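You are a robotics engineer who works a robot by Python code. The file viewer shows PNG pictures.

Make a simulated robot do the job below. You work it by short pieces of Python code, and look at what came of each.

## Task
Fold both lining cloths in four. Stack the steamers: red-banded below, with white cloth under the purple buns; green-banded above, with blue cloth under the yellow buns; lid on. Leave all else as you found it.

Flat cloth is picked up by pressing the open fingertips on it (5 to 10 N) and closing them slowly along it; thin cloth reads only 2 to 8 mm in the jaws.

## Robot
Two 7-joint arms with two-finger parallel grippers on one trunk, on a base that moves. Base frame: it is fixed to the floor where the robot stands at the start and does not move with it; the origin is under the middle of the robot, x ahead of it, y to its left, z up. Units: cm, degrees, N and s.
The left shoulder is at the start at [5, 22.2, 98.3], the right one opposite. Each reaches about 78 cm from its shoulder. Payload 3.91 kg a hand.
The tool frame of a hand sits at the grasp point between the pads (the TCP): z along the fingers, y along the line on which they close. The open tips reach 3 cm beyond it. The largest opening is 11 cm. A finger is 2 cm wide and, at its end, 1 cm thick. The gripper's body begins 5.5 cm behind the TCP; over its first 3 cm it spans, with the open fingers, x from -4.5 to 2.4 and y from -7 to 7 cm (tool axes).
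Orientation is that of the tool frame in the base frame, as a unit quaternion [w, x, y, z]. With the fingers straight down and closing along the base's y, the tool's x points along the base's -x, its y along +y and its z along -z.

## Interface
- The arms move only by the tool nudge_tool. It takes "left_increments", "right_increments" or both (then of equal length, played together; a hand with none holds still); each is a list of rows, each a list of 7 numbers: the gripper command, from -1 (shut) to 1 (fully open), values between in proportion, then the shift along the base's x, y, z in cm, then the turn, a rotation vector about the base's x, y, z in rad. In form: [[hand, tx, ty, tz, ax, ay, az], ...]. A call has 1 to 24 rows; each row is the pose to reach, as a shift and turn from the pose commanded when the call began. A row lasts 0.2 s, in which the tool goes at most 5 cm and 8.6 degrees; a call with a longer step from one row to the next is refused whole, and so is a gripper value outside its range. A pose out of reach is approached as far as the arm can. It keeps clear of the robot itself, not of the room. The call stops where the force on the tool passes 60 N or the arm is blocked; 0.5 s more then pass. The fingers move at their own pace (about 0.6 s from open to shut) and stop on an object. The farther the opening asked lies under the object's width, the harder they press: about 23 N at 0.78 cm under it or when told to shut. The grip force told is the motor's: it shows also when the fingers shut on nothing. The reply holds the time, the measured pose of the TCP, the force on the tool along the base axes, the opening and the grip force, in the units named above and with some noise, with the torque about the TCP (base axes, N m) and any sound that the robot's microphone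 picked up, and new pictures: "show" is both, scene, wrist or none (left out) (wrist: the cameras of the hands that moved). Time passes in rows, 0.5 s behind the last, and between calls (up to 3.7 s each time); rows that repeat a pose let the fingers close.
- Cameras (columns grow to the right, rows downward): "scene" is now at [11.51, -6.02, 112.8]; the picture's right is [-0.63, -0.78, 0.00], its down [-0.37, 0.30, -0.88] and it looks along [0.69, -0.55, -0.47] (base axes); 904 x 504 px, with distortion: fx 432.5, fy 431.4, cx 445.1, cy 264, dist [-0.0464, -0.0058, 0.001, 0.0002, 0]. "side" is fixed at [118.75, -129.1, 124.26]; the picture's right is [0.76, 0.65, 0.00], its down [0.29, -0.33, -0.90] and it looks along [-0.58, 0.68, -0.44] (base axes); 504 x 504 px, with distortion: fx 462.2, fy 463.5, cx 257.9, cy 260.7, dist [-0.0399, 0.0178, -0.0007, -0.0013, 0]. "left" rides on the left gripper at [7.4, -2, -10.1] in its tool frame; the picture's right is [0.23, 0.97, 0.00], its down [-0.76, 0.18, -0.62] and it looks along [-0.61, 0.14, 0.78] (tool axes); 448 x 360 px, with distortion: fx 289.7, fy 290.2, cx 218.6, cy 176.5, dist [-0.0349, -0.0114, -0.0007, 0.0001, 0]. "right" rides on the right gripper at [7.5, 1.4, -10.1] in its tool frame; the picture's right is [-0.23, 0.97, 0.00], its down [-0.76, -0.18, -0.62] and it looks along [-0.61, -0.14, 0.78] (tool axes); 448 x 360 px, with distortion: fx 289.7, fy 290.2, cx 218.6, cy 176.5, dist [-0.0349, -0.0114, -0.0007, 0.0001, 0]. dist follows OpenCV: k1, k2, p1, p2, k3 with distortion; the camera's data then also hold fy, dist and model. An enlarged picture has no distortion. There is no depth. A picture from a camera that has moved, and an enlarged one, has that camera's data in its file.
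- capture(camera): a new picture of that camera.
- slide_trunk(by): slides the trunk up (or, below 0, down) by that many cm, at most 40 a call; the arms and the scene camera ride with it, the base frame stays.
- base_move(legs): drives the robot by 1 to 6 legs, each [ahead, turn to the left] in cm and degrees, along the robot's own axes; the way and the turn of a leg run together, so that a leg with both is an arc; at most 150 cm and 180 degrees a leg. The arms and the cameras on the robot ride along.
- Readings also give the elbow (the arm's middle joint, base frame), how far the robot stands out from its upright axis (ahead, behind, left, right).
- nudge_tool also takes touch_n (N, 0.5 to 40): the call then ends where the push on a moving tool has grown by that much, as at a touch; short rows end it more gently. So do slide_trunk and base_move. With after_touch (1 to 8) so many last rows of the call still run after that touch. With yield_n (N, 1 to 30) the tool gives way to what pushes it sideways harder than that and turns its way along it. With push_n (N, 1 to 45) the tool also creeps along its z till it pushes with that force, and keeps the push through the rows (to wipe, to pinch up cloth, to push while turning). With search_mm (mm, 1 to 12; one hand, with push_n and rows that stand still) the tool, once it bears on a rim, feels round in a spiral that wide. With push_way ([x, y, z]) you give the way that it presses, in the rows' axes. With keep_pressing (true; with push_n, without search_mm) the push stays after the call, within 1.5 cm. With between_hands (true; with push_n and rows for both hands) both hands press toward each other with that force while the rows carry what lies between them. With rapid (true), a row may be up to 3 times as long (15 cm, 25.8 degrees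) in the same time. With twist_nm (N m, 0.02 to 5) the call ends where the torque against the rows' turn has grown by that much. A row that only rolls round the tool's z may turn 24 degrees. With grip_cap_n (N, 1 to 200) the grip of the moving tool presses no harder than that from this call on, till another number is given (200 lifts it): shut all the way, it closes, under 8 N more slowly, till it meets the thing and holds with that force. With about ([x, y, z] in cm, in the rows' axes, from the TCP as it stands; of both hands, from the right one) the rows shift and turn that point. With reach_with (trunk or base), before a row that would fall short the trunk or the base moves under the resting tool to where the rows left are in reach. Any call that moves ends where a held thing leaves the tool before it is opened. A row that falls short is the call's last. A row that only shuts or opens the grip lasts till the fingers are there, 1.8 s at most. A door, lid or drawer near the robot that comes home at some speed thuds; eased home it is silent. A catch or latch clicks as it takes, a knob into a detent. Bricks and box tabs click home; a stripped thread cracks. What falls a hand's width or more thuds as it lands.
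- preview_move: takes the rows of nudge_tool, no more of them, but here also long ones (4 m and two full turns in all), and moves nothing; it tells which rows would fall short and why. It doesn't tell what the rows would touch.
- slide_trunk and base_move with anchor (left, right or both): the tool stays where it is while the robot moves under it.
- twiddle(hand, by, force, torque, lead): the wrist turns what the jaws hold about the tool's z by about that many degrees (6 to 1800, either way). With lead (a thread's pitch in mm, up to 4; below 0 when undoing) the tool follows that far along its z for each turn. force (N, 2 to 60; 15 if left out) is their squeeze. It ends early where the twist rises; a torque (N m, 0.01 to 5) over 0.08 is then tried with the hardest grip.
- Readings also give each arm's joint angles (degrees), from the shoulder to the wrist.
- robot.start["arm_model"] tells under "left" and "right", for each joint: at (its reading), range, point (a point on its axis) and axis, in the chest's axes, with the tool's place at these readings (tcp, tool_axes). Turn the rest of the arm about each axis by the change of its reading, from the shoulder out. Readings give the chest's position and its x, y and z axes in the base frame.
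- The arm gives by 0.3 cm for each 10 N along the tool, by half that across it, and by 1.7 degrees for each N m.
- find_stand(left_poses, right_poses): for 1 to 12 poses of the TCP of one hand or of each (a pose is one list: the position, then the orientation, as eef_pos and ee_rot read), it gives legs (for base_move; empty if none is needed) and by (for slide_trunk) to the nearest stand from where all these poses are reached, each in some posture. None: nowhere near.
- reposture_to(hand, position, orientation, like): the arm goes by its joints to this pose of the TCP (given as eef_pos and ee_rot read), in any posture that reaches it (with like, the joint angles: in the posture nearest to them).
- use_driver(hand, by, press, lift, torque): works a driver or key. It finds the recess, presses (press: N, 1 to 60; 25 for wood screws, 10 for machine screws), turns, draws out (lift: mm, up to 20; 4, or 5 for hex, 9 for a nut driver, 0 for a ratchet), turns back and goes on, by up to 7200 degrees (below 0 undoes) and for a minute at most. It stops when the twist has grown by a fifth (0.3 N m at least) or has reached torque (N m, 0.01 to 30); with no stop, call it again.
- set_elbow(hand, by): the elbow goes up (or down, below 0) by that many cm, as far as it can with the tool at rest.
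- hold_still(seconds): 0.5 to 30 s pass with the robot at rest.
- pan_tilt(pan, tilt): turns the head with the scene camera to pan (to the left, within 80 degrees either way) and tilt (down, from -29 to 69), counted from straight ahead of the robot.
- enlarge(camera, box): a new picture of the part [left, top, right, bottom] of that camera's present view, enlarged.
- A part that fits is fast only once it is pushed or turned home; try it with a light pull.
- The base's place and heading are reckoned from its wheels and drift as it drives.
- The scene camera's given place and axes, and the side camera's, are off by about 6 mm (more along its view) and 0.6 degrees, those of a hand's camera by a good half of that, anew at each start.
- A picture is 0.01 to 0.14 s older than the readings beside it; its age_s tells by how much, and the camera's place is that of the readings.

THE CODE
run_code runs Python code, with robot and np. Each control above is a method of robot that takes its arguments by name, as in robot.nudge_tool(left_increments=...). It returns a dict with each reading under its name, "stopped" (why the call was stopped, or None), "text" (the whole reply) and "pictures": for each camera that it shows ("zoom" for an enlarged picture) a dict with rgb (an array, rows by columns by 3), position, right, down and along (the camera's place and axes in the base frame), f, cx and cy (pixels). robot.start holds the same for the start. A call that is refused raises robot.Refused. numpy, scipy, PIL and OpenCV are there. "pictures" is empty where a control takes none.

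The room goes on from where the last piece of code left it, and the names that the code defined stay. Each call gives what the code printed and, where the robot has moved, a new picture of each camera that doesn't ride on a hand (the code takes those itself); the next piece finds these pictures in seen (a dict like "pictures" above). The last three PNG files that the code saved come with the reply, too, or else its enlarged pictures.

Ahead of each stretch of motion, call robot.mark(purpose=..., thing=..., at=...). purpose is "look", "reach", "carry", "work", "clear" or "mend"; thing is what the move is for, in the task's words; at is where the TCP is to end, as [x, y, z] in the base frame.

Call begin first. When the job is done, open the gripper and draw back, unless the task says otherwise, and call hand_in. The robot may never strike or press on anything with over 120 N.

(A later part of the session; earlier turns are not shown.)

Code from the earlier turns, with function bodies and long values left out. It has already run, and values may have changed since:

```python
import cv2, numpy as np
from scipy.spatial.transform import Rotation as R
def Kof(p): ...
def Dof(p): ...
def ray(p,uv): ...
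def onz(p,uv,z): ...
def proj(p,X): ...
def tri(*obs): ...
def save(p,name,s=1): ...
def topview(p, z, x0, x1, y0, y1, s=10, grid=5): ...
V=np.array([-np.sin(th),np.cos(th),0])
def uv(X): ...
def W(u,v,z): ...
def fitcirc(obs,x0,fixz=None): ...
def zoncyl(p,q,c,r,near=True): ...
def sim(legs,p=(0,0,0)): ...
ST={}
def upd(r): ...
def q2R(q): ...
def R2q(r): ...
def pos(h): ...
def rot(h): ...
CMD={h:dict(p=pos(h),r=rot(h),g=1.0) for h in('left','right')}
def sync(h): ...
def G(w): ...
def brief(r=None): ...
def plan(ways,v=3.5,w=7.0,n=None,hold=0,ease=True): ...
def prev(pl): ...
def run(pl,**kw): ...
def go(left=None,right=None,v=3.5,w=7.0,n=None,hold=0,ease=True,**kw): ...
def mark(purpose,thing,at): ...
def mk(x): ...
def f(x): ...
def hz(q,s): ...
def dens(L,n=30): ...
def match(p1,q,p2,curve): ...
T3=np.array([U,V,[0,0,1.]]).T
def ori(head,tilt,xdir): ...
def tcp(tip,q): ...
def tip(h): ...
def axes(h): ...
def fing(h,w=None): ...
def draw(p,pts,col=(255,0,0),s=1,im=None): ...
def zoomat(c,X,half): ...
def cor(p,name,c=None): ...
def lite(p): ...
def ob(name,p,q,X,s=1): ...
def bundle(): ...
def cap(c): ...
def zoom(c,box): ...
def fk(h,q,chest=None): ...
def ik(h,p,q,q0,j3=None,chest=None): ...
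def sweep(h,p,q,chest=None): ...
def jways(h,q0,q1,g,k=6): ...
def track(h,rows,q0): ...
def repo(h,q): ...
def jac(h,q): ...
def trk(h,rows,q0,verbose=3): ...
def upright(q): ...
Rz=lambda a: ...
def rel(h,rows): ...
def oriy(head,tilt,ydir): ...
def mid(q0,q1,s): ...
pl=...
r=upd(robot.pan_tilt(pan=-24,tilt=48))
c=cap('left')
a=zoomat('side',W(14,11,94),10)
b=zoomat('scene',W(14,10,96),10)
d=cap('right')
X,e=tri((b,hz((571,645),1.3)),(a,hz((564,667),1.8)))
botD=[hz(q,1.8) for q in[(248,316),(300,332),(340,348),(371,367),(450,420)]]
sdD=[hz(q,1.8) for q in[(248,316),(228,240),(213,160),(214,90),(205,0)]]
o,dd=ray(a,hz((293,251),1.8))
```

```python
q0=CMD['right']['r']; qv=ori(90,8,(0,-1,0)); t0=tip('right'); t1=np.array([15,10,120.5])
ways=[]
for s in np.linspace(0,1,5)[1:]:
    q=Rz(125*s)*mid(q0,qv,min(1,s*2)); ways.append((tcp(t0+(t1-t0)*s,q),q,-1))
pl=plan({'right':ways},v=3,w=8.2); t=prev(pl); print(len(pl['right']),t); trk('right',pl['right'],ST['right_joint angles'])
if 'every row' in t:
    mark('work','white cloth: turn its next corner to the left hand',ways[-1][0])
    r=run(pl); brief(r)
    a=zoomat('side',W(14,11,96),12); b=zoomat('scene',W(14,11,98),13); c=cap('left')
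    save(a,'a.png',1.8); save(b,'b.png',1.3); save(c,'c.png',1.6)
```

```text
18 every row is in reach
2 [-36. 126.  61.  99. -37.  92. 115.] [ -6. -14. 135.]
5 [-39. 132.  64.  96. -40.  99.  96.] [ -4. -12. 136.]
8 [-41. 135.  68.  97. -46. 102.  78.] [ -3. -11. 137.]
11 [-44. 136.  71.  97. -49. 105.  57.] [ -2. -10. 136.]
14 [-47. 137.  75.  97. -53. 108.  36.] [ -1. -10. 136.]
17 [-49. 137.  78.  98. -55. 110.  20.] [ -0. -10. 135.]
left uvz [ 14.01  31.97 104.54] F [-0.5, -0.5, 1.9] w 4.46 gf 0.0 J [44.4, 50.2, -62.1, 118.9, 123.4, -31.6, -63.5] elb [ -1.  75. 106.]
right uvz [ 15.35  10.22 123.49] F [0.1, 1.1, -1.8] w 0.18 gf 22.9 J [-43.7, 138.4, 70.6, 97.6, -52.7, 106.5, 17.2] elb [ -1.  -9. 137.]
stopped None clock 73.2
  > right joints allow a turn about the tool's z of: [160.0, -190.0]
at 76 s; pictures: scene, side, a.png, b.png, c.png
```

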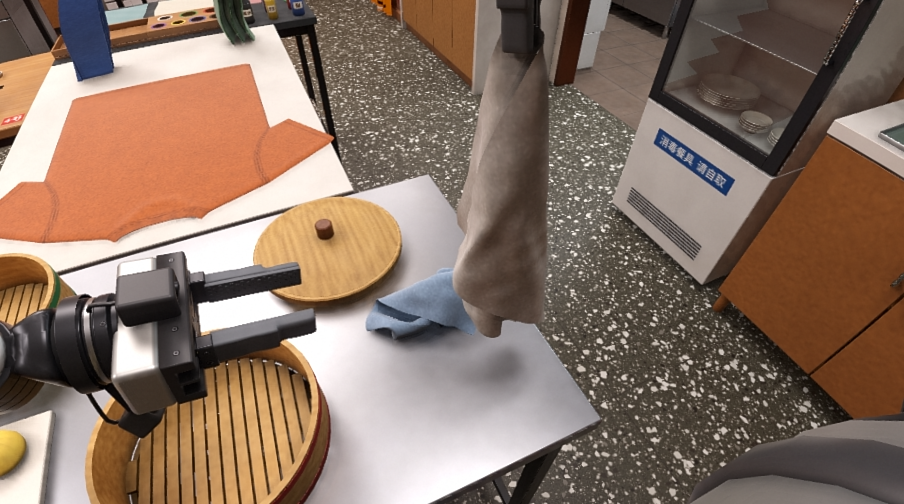

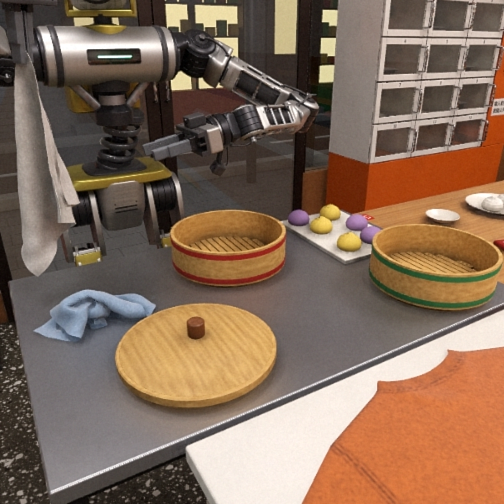

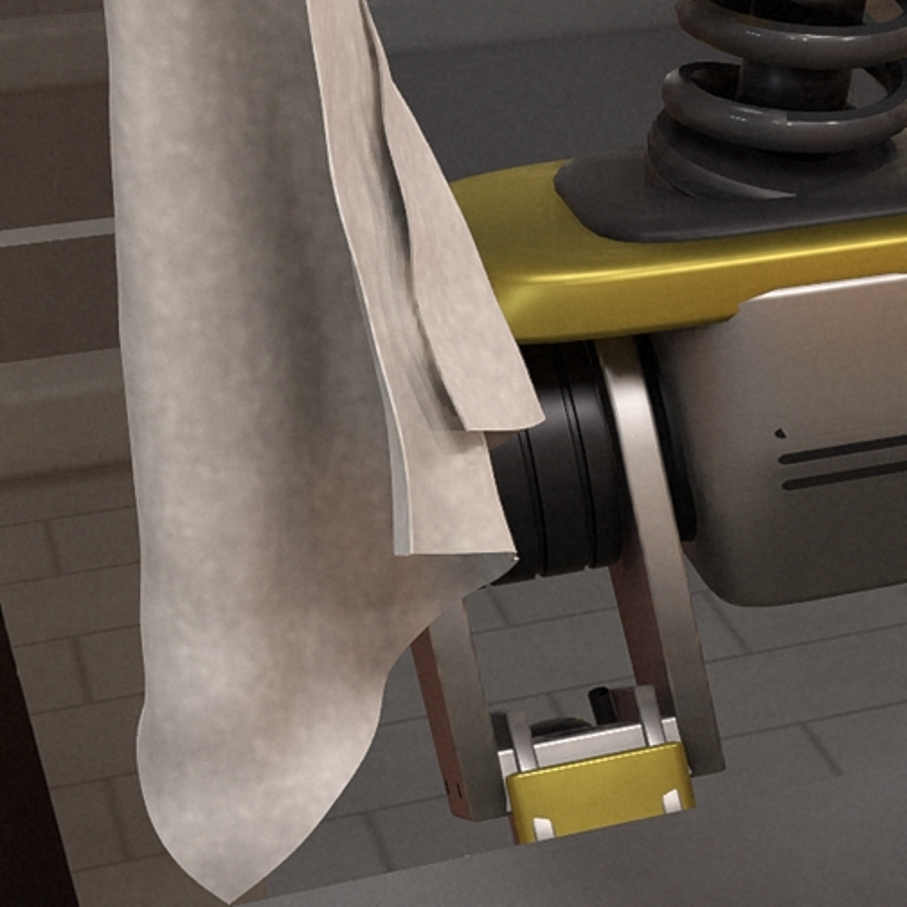

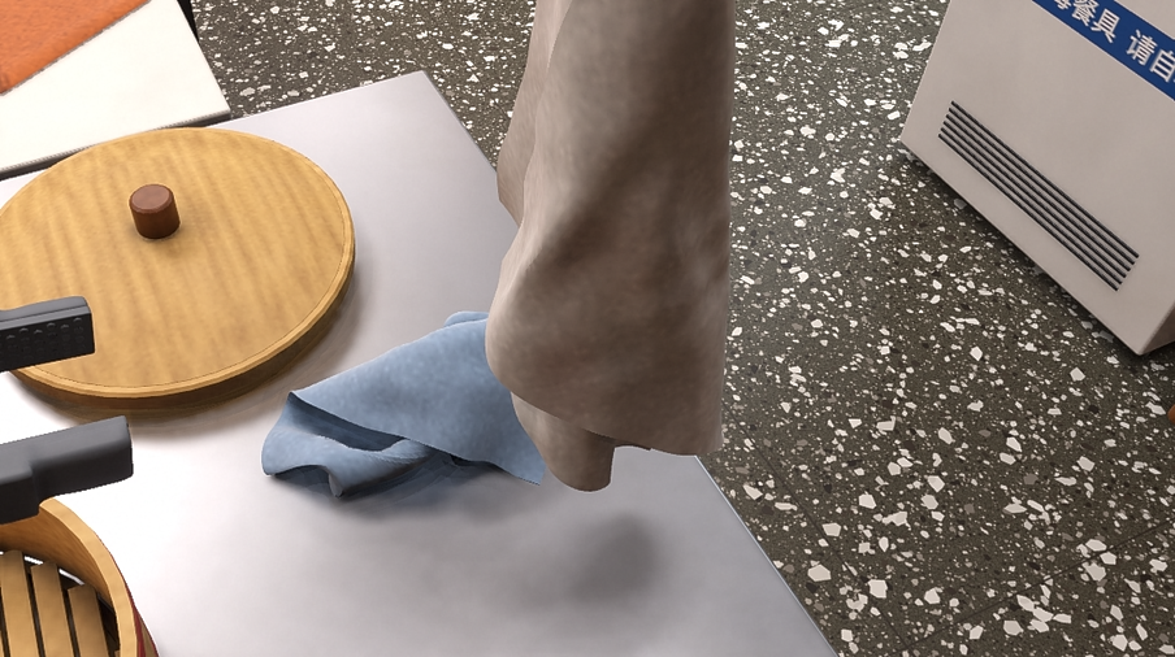

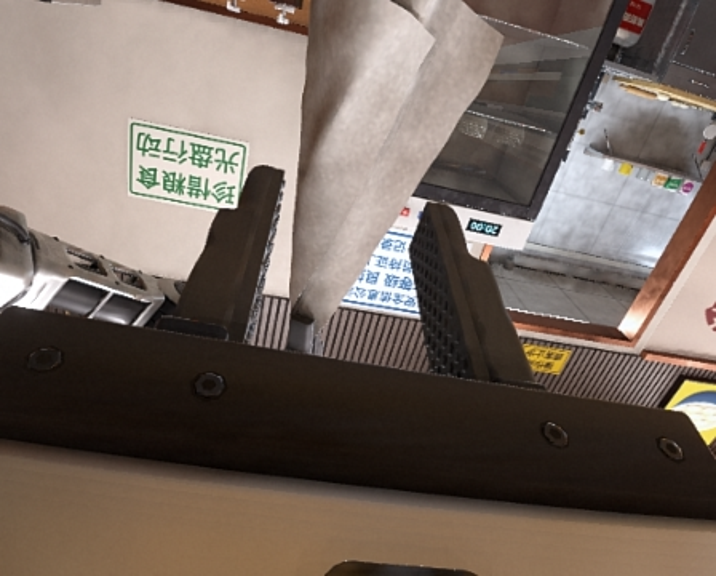

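```python
c=zoom('left',[190,0,330,110]); save(c,'c.png',2); c0=cap('left')
for nm,qs,ql in(('B',(468,430),(434,40)),('D',(407,555),(503,37))):
    X,e=tri((a,hz(qs,1.8)),(c0,hz(ql,1.6))); print(nm,uv(X),e,np.linalg.norm(uv(X)-tip('right')))
for q in [(415,18),(398,2)]: print('B hem',match(c0,hz(q,1.6),a,[hz(q,1.8) for q in[(468,430),(530,429),(544,420),(535,430),(490,447)]]))
for q in [(482,18),(465,2)]: print('D hem',match(c0,hz(q,1.6),a,[hz(q,1.8) for q in[(407,555),(470,554),(515,553),(517,562),(470,595)]]))
```

```text
B [18.52 12.69 98.02] [0.14, 0.14] 22.937188896058768
D [23.39 10.17 96.73] [0.15, 0.15] 25.227640836785064
B hem (array([16.96, 13.26, 97.32]), 0.0)
B hem (array([15.71, 14.  , 96.83]), 0.0)
D hem (array([21.61, 10.34, 96.07]), 0.12)
D hem (array([20.21, 10.49, 95.53]), 0.08)
at 76 s; pictures: c.png
```

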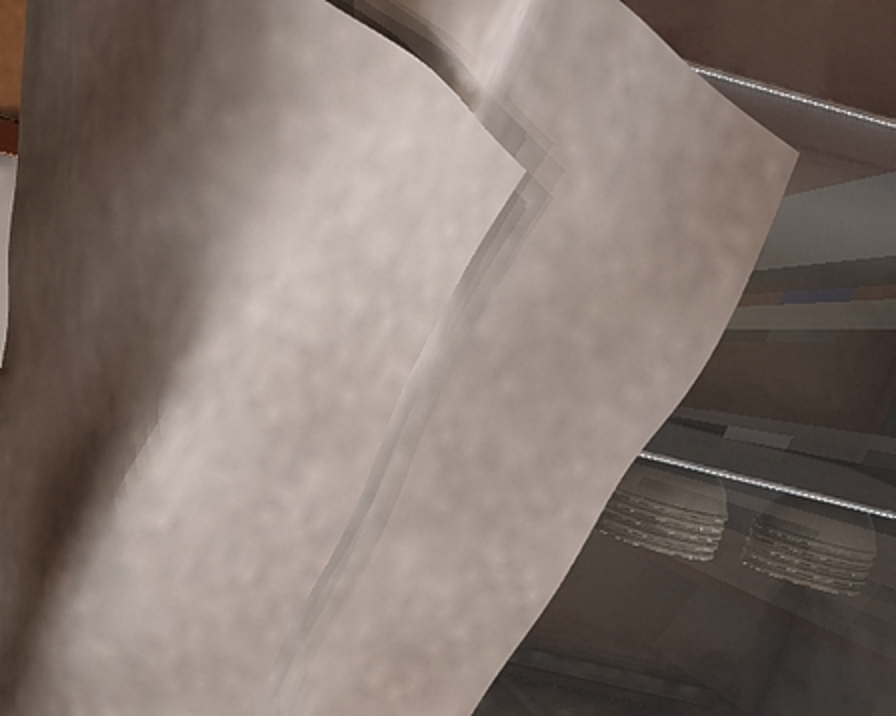

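```python
q0=CMD['right']['r']; t0=tip('right'); t1=np.array([16,8,121.5]); ang=116
ways=[(tcp(t0+(t1-t0)*s,Rz(ang*s)*q0),Rz(ang*s)*q0,-1) for s in(.33,.66,1)]
Dp=t1+Rz(ang).apply(np.array([23.39,10.17,96.73])-t0); print(Dp)
qD=ori(-70,70,(0,0,-1)); zt=T3.T@qD.apply([0,0,1]); xt=T3.T@qD.apply([1,0,0])
tD=Dp+1.9*zt-1.3*xt; pre=tcp(tD-7.5*zt,qD); pL=CMD['left']['p']; qL=CMD['left']['r']
wl=[(pL+(pre-pL)*s,mid(qL,qD,s),G(4.5)) for s in(.15,.5,1)]
pl=plan({'right':ways,'left':wl},v=3,w=8.2); t=prev(pl); print(len(pl['right']),t); trk('right',pl['right'],ST['right_joint angles'],6); trk('left',pl['left'],ST['left_joint angles'],6)
if 'every row' in t:
    mark('reach','white cloth: second corner',tcp(tD,qD))
    r=run(pl); brief(r)
    a=zoomat('side',W(*Dp),9); b=zoomat('scene',W(*Dp),9); c=cap('left')
    save(a,'a.png',1.8); save(b,'b.png',1.3); save(c,'c.png',2)
```

```text
[12.15 15.46 97.71]
16 every row is in reach
5 [-47. 137.  78. 101. -59. 109. -22.] [ -1. -10. 136.]
11 [-51. 132.  85. 104. -65. 110. -68.] [ -1. -12. 134.]
15 [-53. 129.  89. 106. -67. 109. -94.] [ -2. -13. 133.]
5 [ 50.  50. -70. 123. 113. -23. -52.] [ -0.  75. 108.]
11 [ 47.  41. -73. 130.  46. -27.  12.] [  1.  72. 105.]
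15 [ 37.  30. -68. 132.  26. -44.  23.] [ 0. 67. 99.]
left uvz [  9.57  22.63 101.96] F [-1.9, -0.3, -1.1] w 4.46 gf 0.0 J [36.8, 29.9, -68.2, 132.2, 25.7, -43.8, 22.8] elb [ 0. 67. 99.]
right uvz [ 15.64   8.18 124.55] F [-0.9, 2.0, -1.6] w 0.18 gf 23.2 J [-41.3, 130.5, 74.7, 105.7, -62.4, 102.3, -97.7] elb [ -4. -12. 136.]
stopped None clock 79.2
  > left joints allow a turn about the tool's z of: [320.0, -120.0]
  > right joints allow a turn about the tool's z of: [280.0, -80.0]
at 81 s; pictures: scene, side, a.png, b.png, c.png
```

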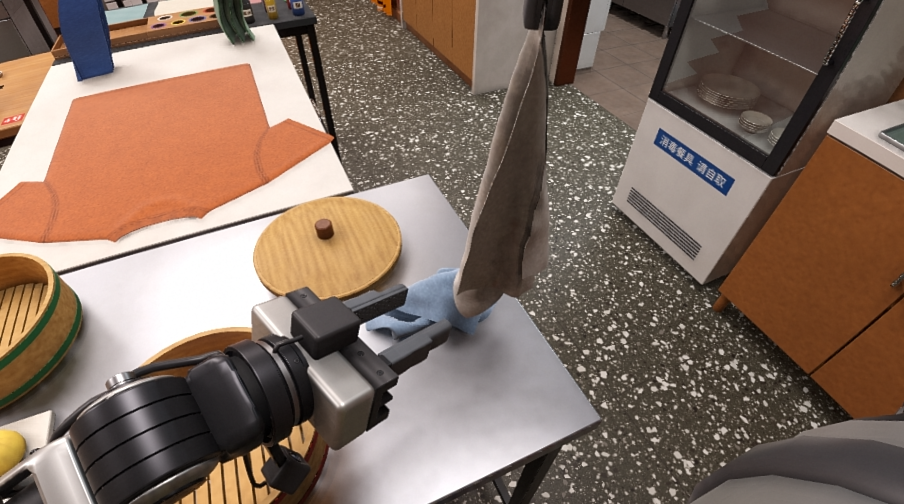

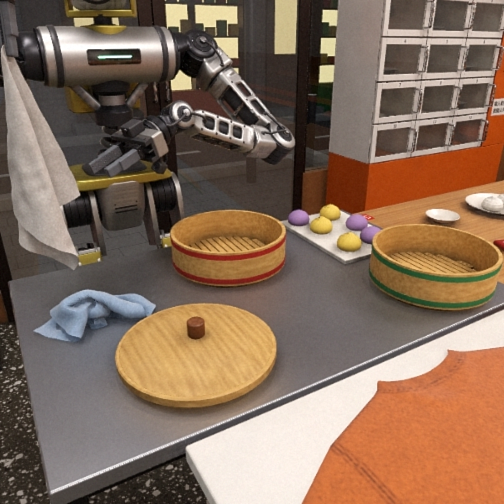

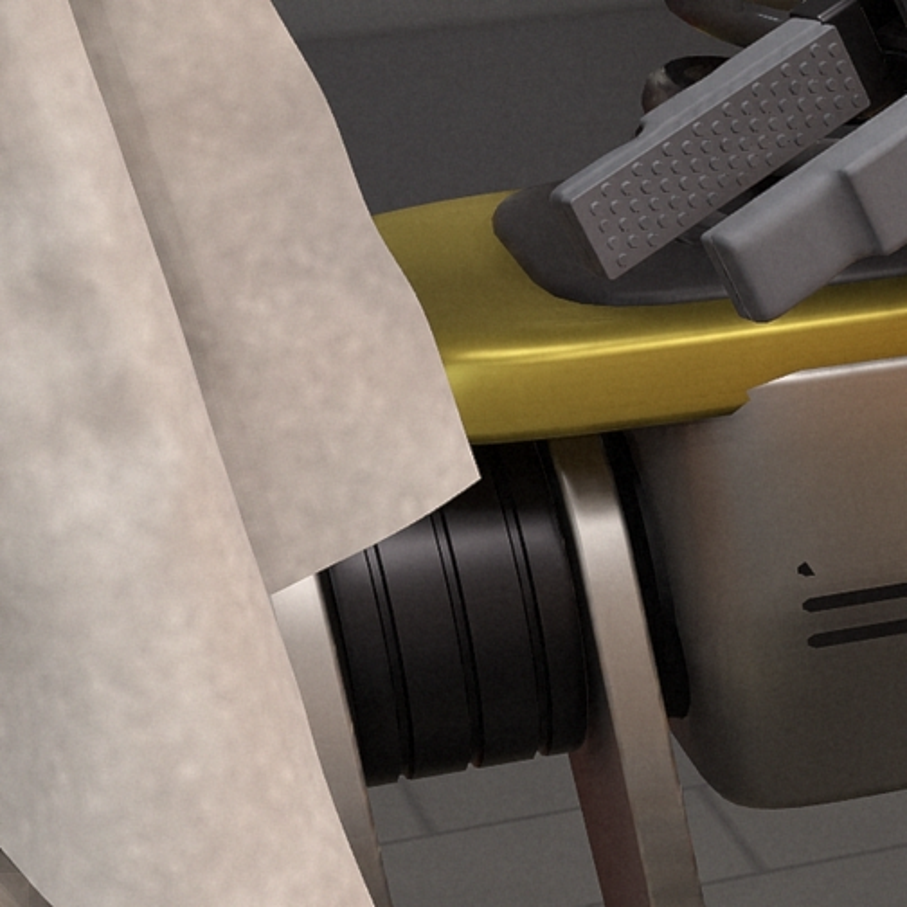

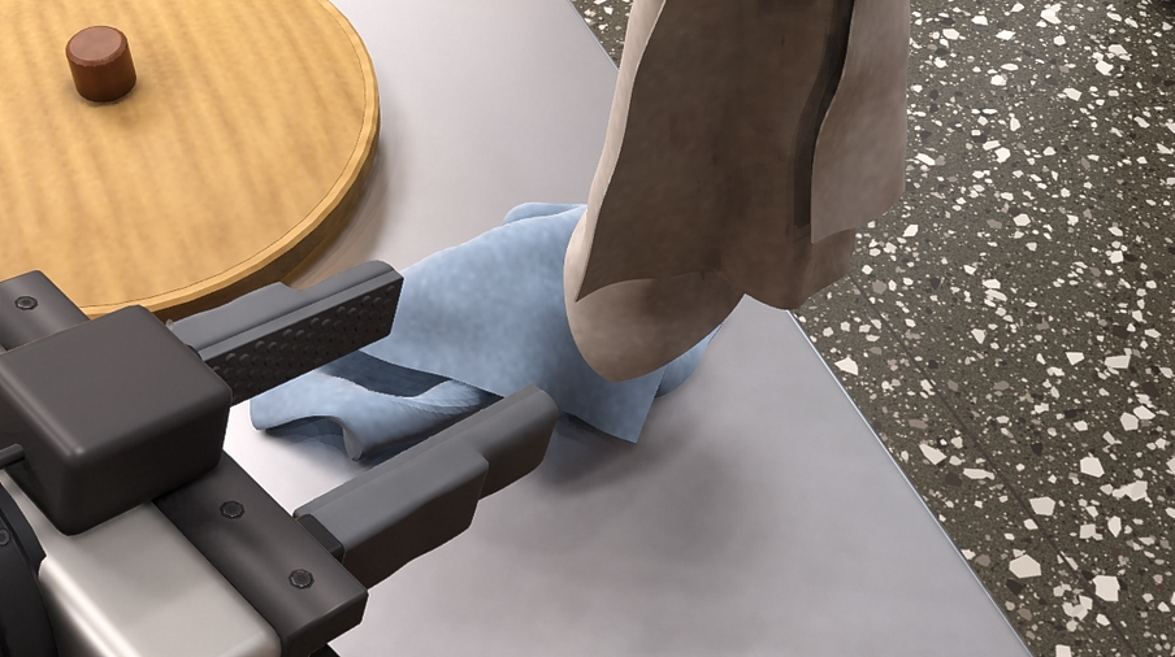

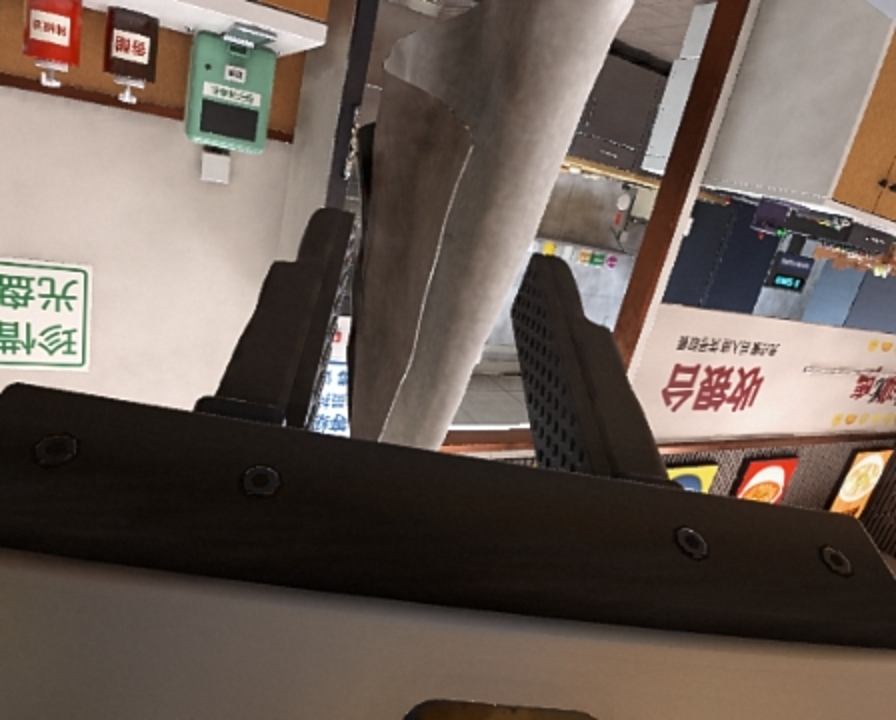

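```python
X,e=tri((a,hz((480,478),1.8)),(b,hz((576,301),1.3)),(c,hz((471,146),2))); Dc=uv(X); print(Dc,e)
P1,e1=match(a,hz((340,562),1.8),b,[hz(q,1.3) for q in[(576,301),(610,286),(650,279),(720,270)]])
P2,e2=match(a,hz((425,320),1.8),b,[hz(q,1.3) for q in[(576,301),(588,260),(600,210),(615,150),(630,90)]])
print(P1,e1,P2,e2)
eb=(P1-Dc)/np.linalg.norm(P1-Dc); eh=(P2-Dc)/np.linalg.norm(P2-Dc); nrm=np.cross(eb,eh); print(eb,eh,nrm,axes('left'))
tD=Dc+1.9*eb+1.25*eh; print(tD)
```

```text
[13.18 15.44 97.65] [0.19, 0.15, 0.1]
[13.9  12.66 96.55] 0.01 [ 12.63  15.22 100.71] 0.0
[ 0.24 -0.9  -0.36] [-0.18 -0.07  0.98] [-0.91 -0.17 -0.17] [[-0.11  0.32 -0.94]
 [ 0.94  0.35  0.  ]
 [ 0.33 -0.88 -0.34]]
[13.41 13.63 98.2 ]
at 81 s; pictures: none, as the robot has not moved
```

```python
qD=ori(-75,82,(0,0,-1)); tD=np.array([13.4,13.5,98.35]); zt=T3.T@qD.apply([0,0,1])
pl=plan({'left':[(tcp(tD-3*zt,qD),qD,G(3.6)),(tcp(tD,qD),qD,G(3.4))]},v=2); t=prev(pl); print(t); trk('left',pl['left'],ST['left_joint angles'],6)
if 'every row' in t:
    r=run(pl); brief(r)
    b=zoomat('scene',W(*Dp),6); save(b,'b.png')
    r=go(left=[(None,None,-1)],n=1,hold=1,ease=False); print(ST['left_gripper_width'],ST['left_gripper_force'])
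    a=zoomat('side',W(*Dp),7); c=cap('left')
    save(a,'a.png',1.5); save(c,'c.png',2)
```

```text
every row is in reach
5 [ 37.  21. -74. 111.  28. -18.  14.] [ 1. 62. 98.]
left uvz [12.65 16.38 98.84] F [-1.0, 0.0, -0.6] w 3.44 gf 0.1 J [37.5, 21.4, -73.7, 111.3, 27.8, -18.3, 14.4] elb [ 1. 62. 98.]
right uvz [ 15.64   8.2  124.55] F [-1.0, 1.4, -1.7] w 0.18 gf 22.6 J [-41.3, 130.6, 74.7, 105.7, -62.4, 102.3, -97.6] elb [ -4. -12. 136.]
stopped None clock 82.9
  > left joints allow a turn about the tool's z of: [330.0, -130.0]
0.18 23.2
at 84 s; pictures: scene, side, b.png, a.png, c.png
```

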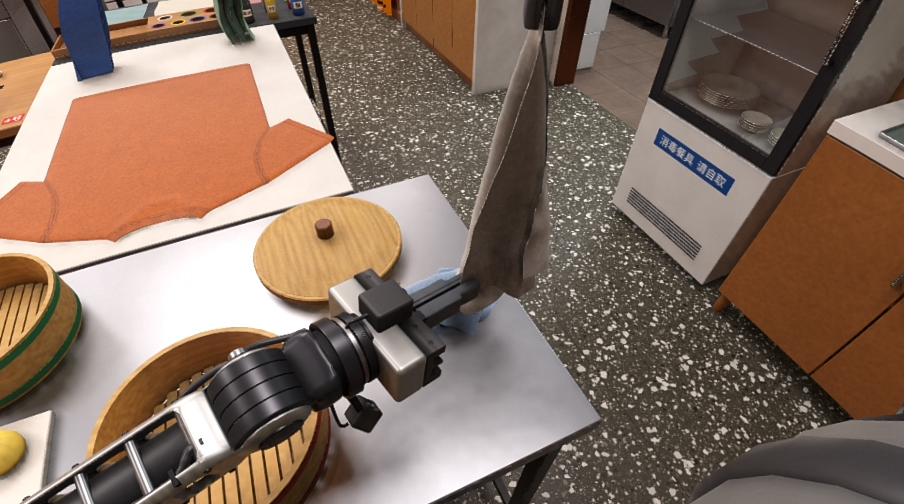

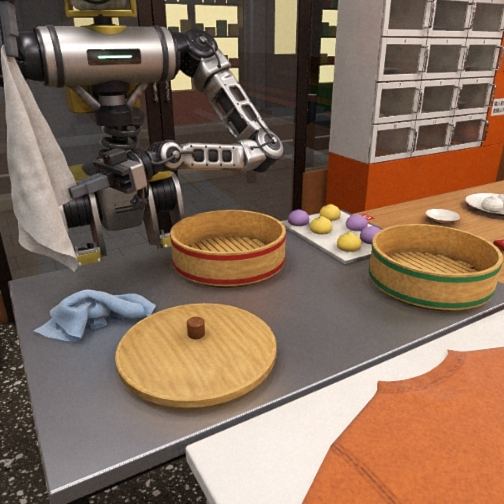

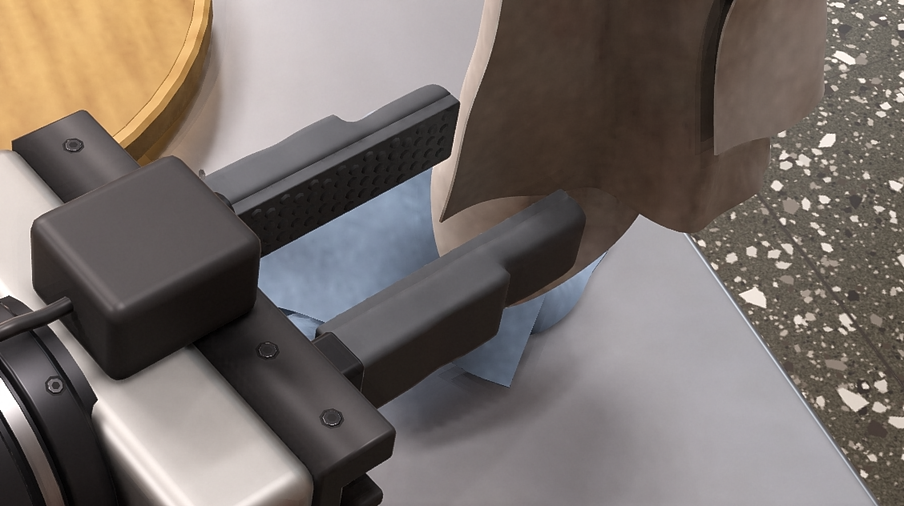

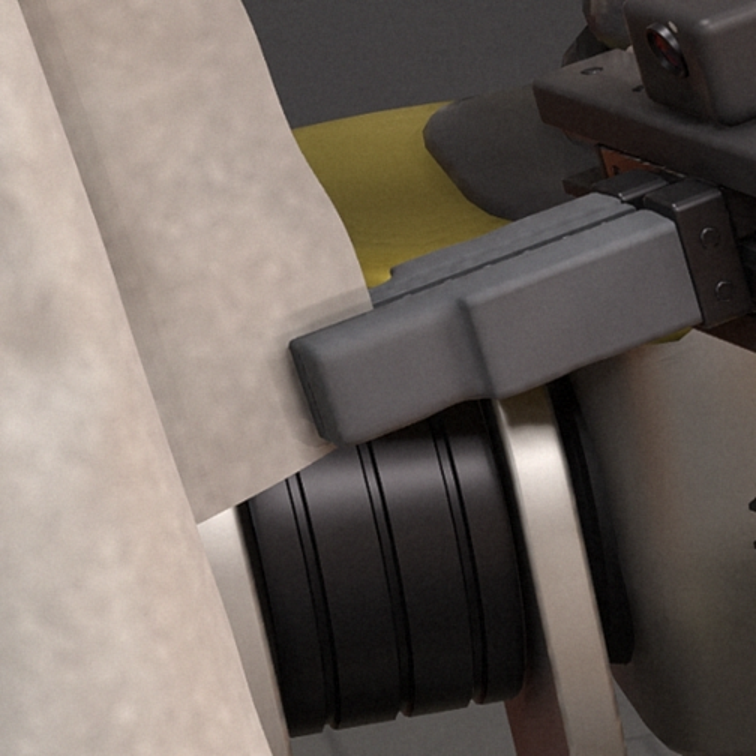

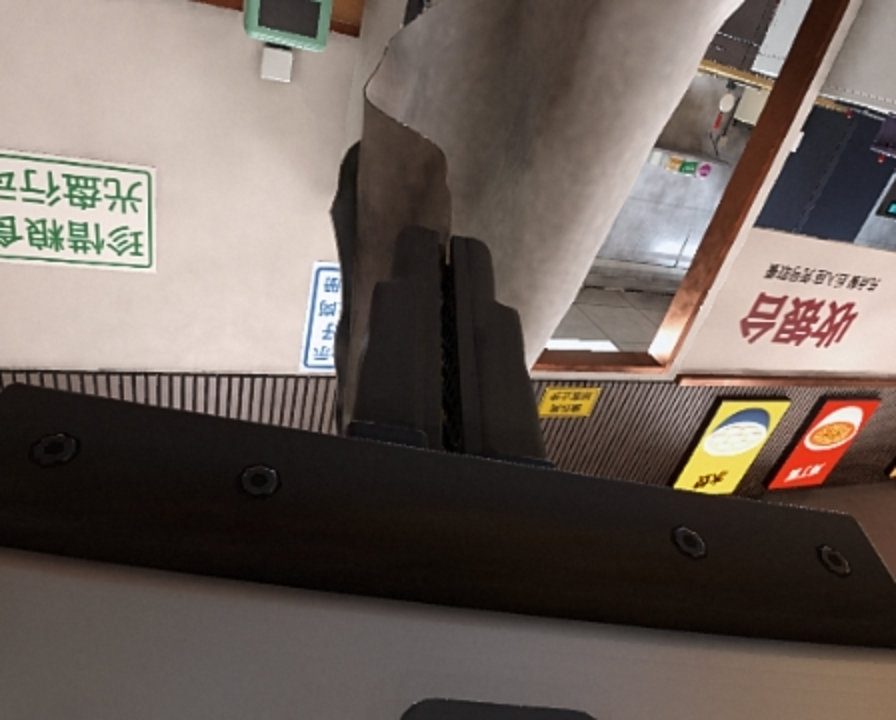

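```python
tR0,tL0=tip('right'),tip('left'); print(tR0,tL0,np.linalg.norm(tR0-tL0))
qR2=ori(90,38,(0,1,0)); qL2=ori(-90,6,(0,1,0)); tR2=np.array([7,3.0,110]); tL2=np.array([7,26.4,110])
m0,m1=(tR0+tL0)/2,(tR2+tL2)/2; d0=(tL0-tR0); d1=tL2-tR2
WR=[];WL=[]
for s in np.linspace(0,1,7)[1:]:
    dd=d0/np.linalg.norm(d0)*(1-s)+d1/np.linalg.norm(d1)*s; dd=dd/np.linalg.norm(dd)*(np.linalg.norm(d0)*(1-s)+np.linalg.norm(d1)*s-1.5*np.sin(np.pi*s))
    m=m0+(m1-m0)*s+[0,0,3*np.sin(np.pi*s)]
    qr=mid(CMD['right']['r'],qR2,s); ql=mid(CMD['left']['r'],qL2,s)
    WR.append((tcp(m-dd/2,qr),qr,-1)); WL.append((tcp(m+dd/2,ql),ql,-1))
pl=plan({'right':WR,'left':WL},v=2.5,w=6); t=prev(pl); print(len(pl['right']),t); trk('right',pl['right'],ST['right_joint angles'],4); trk('left',pl['left'],ST['left_joint angles'],4)
if 'every row' in t:
    mark('work','white cloth: spread it between the hands',WR[-1][0])
    r=run(pl); brief(r)
    a=zoomat('side',W(7,14,96),21); b=zoomat('scene',W(7,14,92),16)
    save(a,'a.png',1.8); save(b,'b.png',1.3)
```

```text
[ 16.02   7.98 121.57] [13.42 13.51 98.43] 23.933732515473203
15 every row is in reach
3 [-40. 124.  74. 104. -55. 104. -89.] [ -6. -15. 134.]
7 [-41. 111.  71. 107. -50. 101. -76.] [-10. -18. 129.]
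11 [-44.  94.  67. 116. -49.  94. -65.] [-15. -20. 123.]
14 [-46.  84.  64. 121. -51.  89. -60.] [-19. -20. 119.]
3 [ 56.  26. -75. 124.  45. -44.  18.] [  7.  65. 105.]
7 [ 78.  24. -72. 126.  73. -68.  18.] [ 11.  64. 115.]
11 [ 92.  16. -71. 118.  94. -88.  16.] [ 13.  59. 122.]
14 [ 97.   9. -73. 111. 102. -98.  16.] [ 13.  56. 125.]
left uvz [  6.97  26.76 113.02] F [-0.6, 1.2, -2.9] w 0.18 gf 22.8 J [96.3, 8.9, -72.6, 111.5, 100.9, -99.0, 16.0] elb [ 13.  56. 124.]
right uvz [  7.     1.21 112.4 ] F [0.3, 1.0, -2.8] w 0.18 gf 23.2 J [-38.4, 83.5, 56.5, 120.7, -51.3, 89.8, -59.2] elb [-18. -20. 118.]
stopped None clock 87.1
  > left joints allow a turn about the tool's z of: [190.0, -160.0]
  > right joints allow a turn about the tool's z of: [230.0, -110.0]
at 88 s; pictures: scene, side, a.png, b.png
```

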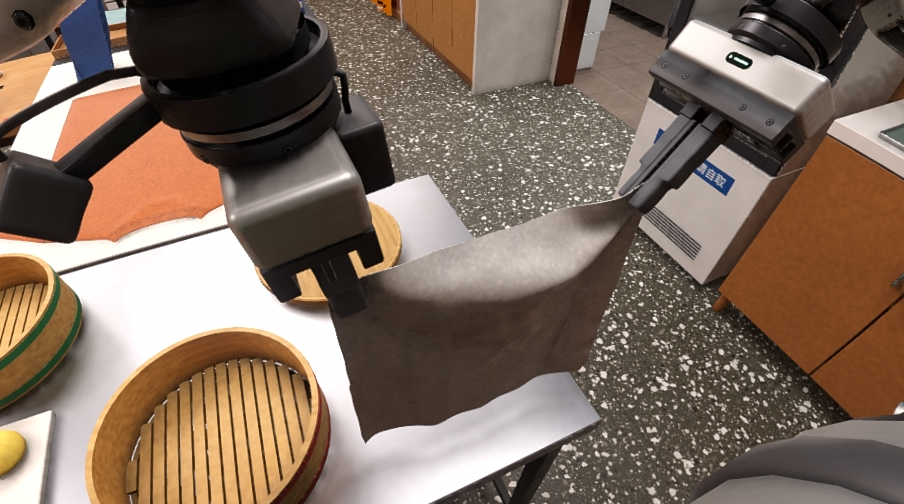

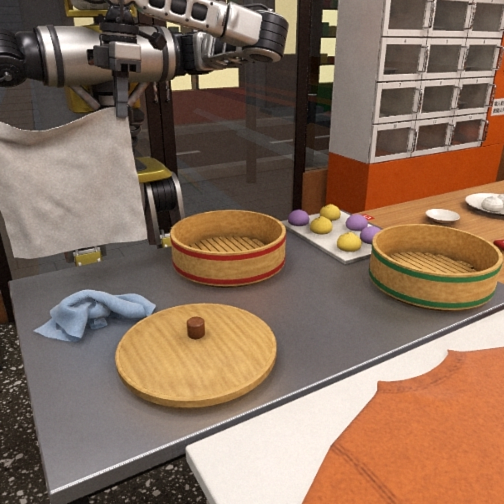

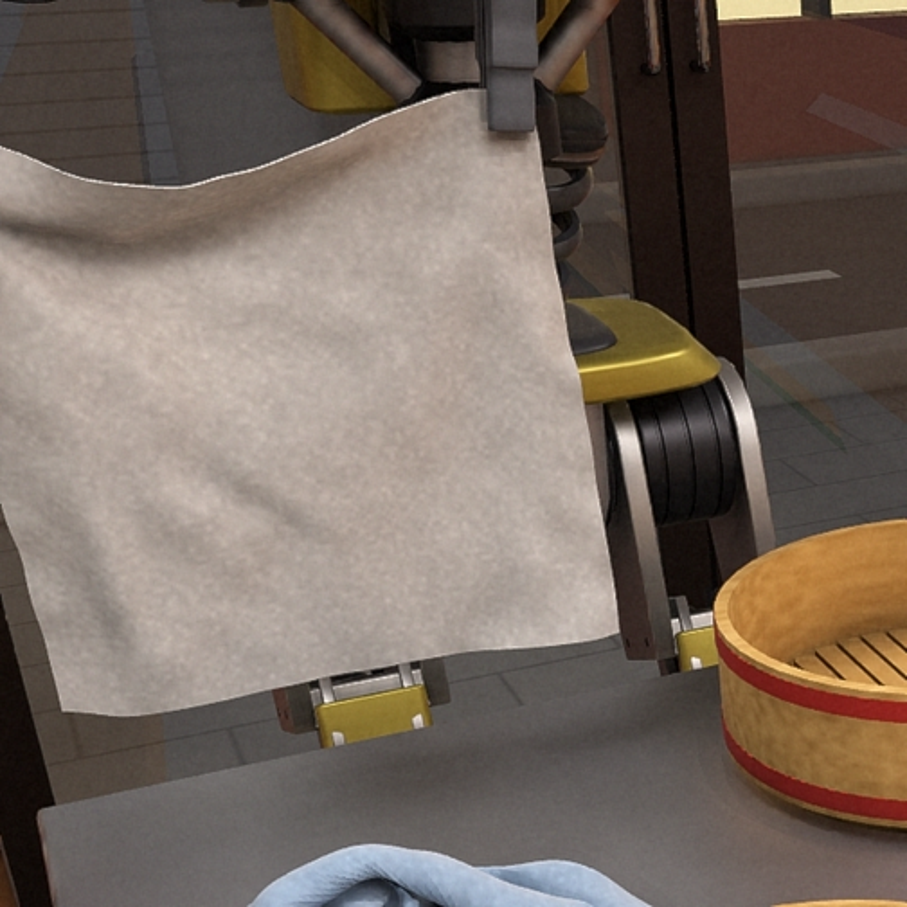

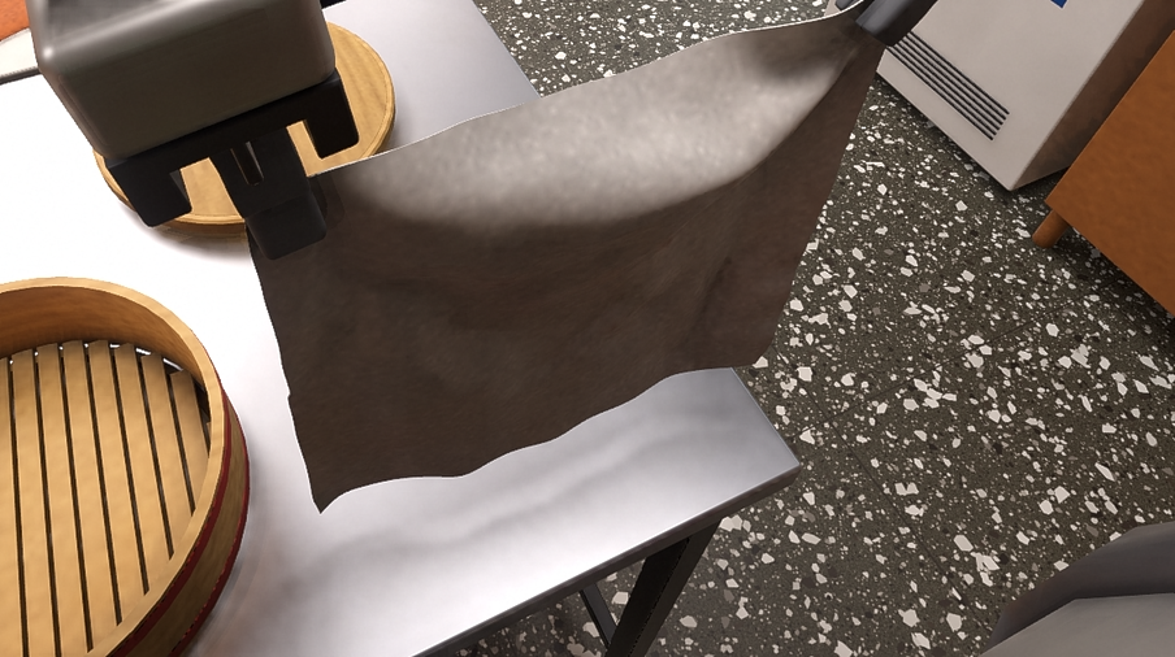

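```python
X1,e=tri((a,hz((619,634),1.8)),(b,hz((320,513),1.3))); print('bottom left',uv(X1),e)
X2,e=tri((a,hz((62,711),1.8)),(b,hz((755,364),1.3))); print('bottom right',uv(X2),e,np.linalg.norm(X1-X2))
print('tips',tip('left'),tip('right'))
bh=[hz(q,1.8) for q in[(619,634),(560,645),(470,651),(400,663),(300,683),(200,707),(130,717),(62,711)]]
for q in[(380,480),(460,476),(550,438),(620,405),(690,370)]: print(match(b,hz(q,1.3),a,bh))
print('top hem',match(b,hz((600,80),1.3),a,[hz(q,1.8) for q in[(480,90),(400,110),(300,152),(200,183),(100,183),(0,148)]]))
zl=zoomat('scene',W(*tip('left')),4); zr_=zoomat('scene',W(*tip('right')),4); save(zl,'a.png'); save(zr_,'b.png')
```

```text
bottom left [ 8.32 28.46 84.19] [0.01, 0.01]
bottom right [ 5.51  2.31 85.07] [0.07, 0.07] 26.32289316214518
tips [  6.98  26.46 110.04] [  6.99   3.06 110.04]
(array([ 8.56, 24.94, 84.42]), 0.01)
(array([ 6.93, 20.83, 84.39]), 0.01)
(array([ 6.77, 15.29, 84.46]), 0.03)
(array([ 6.84, 10.67, 84.45]), 0.01)
(array([ 6.98,  5.73, 84.59]), 0.02)
top hem (array([  9.49,  13.41, 109.22]), 0.03)
at 88 s; pictures: a.png, b.png
```

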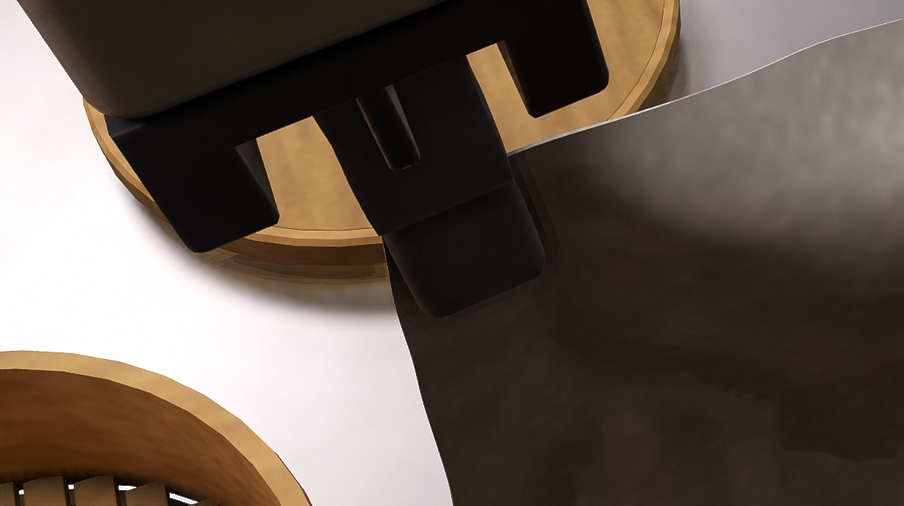

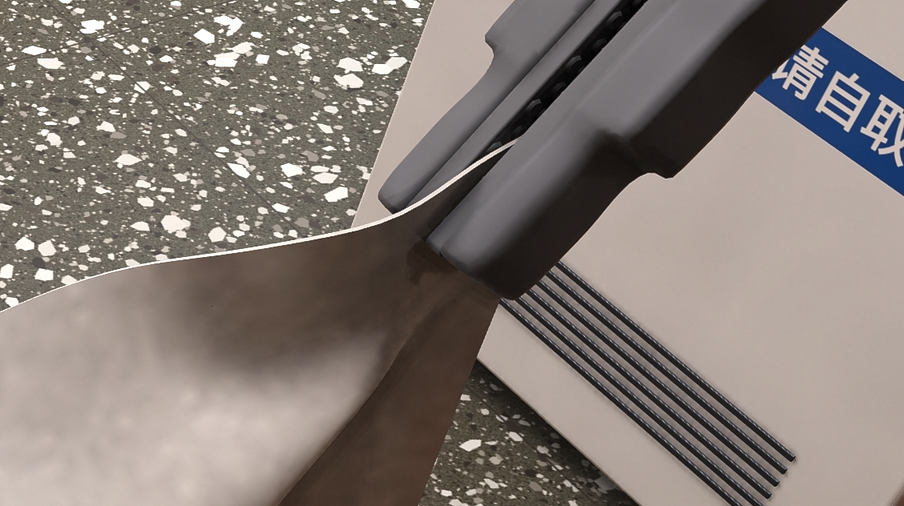

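```python
ZT=77.6
def Rv(a): return R.from_rotvec(V*np.radians(a))   # positive: fingertips swing toward the robot
def both(path,vr,vl,qr,ql,**kw):
    WR=[];WL=[]
    for u,z,lean in path:
        a,b=Rv(-lean)*qr,Rv(-lean)*ql
        WR.append((tcp((u,vr,z-0.25),a),a,-1)); WL.append((tcp((u,vl,z),b),b,-1))
    return plan({'right':WR,'left':WL},**kw)
vr,vl=-1.3,22.8
pl=both([(2.6,104.3,0),(3.6,102.9,0),(6.2,101.3,0),(11,96.8,0),(17.2,90.3,0)],vr,vl,qR2,qL2,v=[2.0,1.2,1.3,1.8,1.8])
t=prev(pl); print(len(pl['right']),t); trk('right',pl['right'],ST['right_joint angles'],5); trk('left',pl['left'],ST['left_joint angles'],5)
if 'every row' in t:
    mark('work','white cloth: lay its first half on the table',pl['right'][-1][0])
    r=run(pl); brief(r)
    a=zoomat('side',W(9,11,84),17); b=zoomat('scene',W(7,11,79),14)
    save(a,'a.png',1.8); save(b,'b.png',1.3)
```

```text
19 every row is in reach
4 [-41.  66.  57. 123. -61.  99. -68.] [-24. -18. 112.]
9 [-41.  76.  44. 115. -62.  86. -75.] [-21. -20. 115.]
14 [-49. 100.  27. 101. -46.  63. -93.] [-13. -20. 123.]
18 [ -66.  112.   32.   90.  -32.   56. -105.] [ -6. -18. 124.]
4 [ 92.   1. -80. 114.  94. -93.  25.] [ 13.  52. 122.]
9 [ 88.   4. -85. 109.  89. -90.  16.] [ 13.  53. 120.]
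14 [ 83.   5. -90.  97.  83. -84.   3.] [ 13.  54. 117.]
18 [ 79.   4. -93.  87.  80. -80.  -5.] [ 13.  53. 115.]
left uvz [17.21 23.09 93.31] F [0.5, 0.2, -5.0] w 0.18 gf 23.1 J [79.2, 4.4, -93.0, 87.3, 79.7, -79.7, -5.3] elb [ 13.  53. 115.]
right uvz [17.23 -3.14 92.46] F [0.6, 0.9, -2.5] w 0.18 gf 23.3 J [-61.5, 116.2, 23.1, 89.5, -25.2, 53.6, -110.1] elb [ -5. -17. 125.]
stopped None clock 91.8
  > left joints allow a turn about the tool's z of: [160.0, -180.0]
  > right joints allow a turn about the tool's z of: [320.0, -60.0]
at 92 s; pictures: scene, side, a.png, b.png
```

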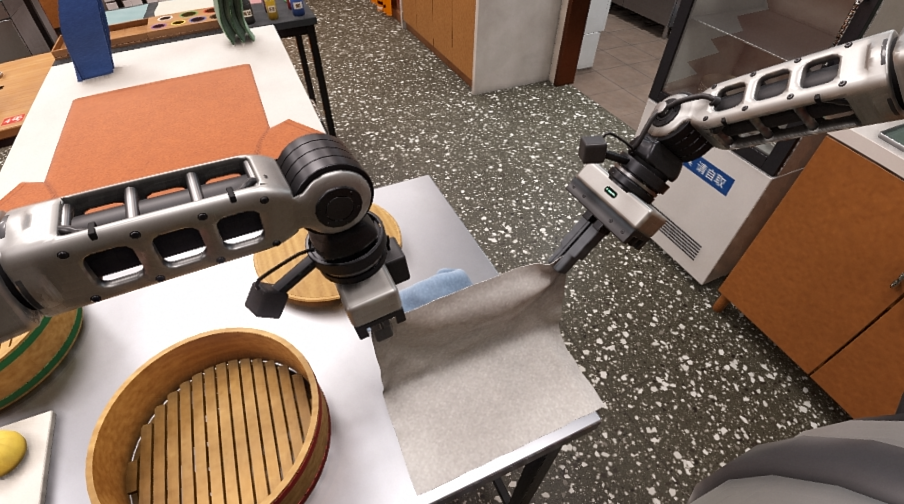

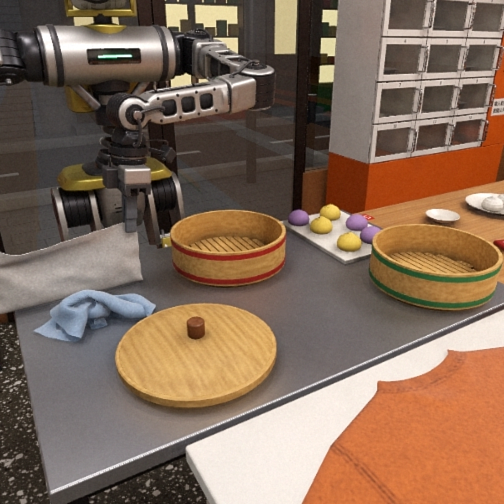

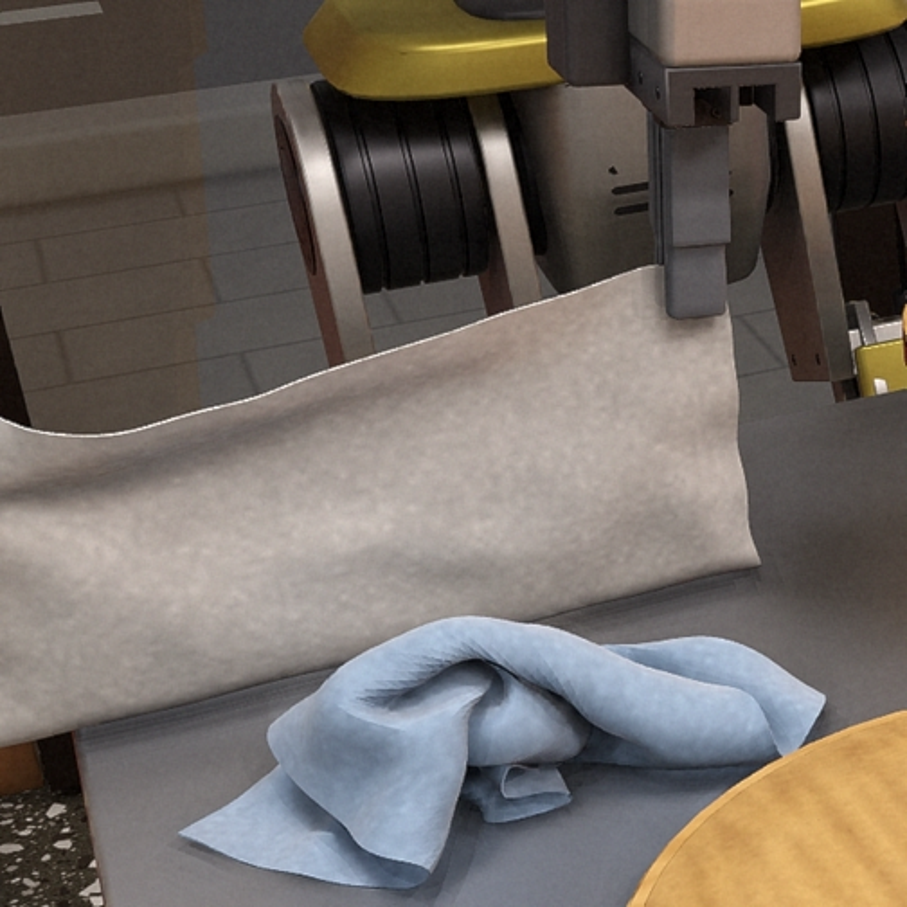

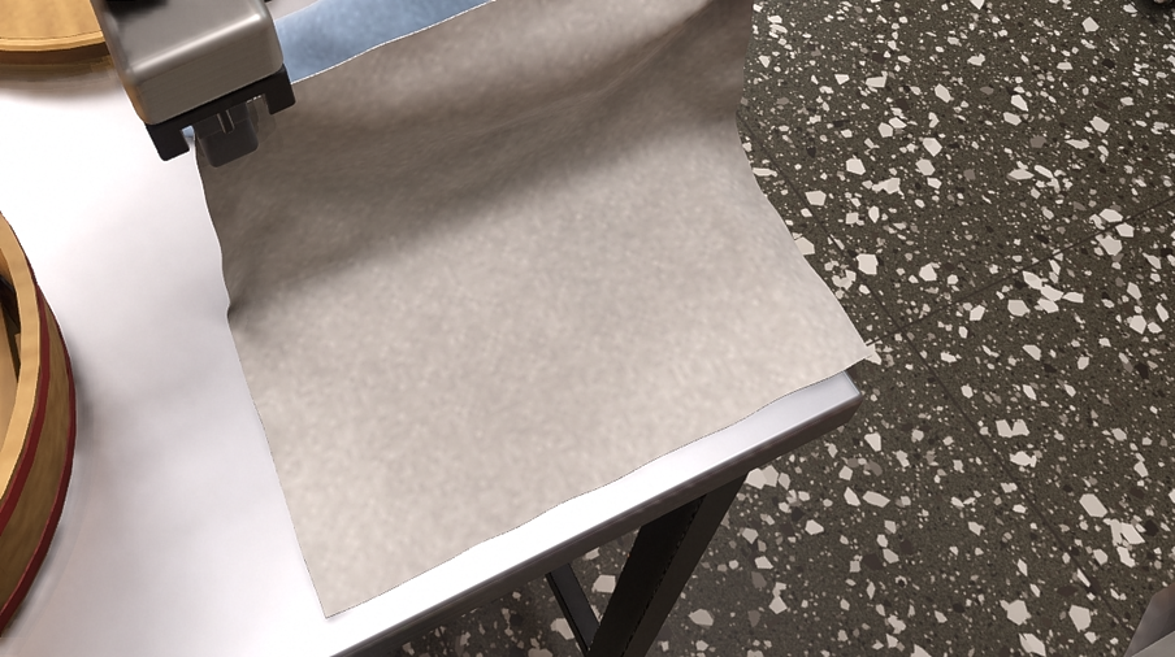

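```python
def UV(p,q,z,s=1): return uv(onz(p,hz(q,s),z))
for z in (77.8,):
    print([UV(b,q,z,1.3)[:2] for q in[(328,617),(470,548),(620,476),(760,408),(870,356)]])
    print('left edge',[UV(b,q,z,1.3)[:2] for q in[(290,520),(255,400),(230,320)]],'right edge',[UV(b,q,z,1.3)[:2] for q in[(820,275),(765,200)]])
    print('table corner',UV(b,(860,395),77.6,1.3),UV(b,(335,655),77.6,1.3))
c=cap('left'); d=cap('right'); save(np.hstack([c['rgb'],d['rgb']]),'c.png',1.6)
```

```text
[array([ 2.59, 24.93]), array([ 2.54, 18.66]), array([ 2.44, 11.57]), array([2.37, 4.42]), array([ 2.26, -1.54])]
left edge [array([ 6.64, 24.98]), array([12.02, 24.57]), array([16.04, 24.34])] right edge [array([ 6.48, -1.95]), array([10.93, -1.98])]
table corner [ 1.04 -0.07 77.6 ] [ 1.28 25.18 77.6 ]
at 92 s; pictures: c.png
```

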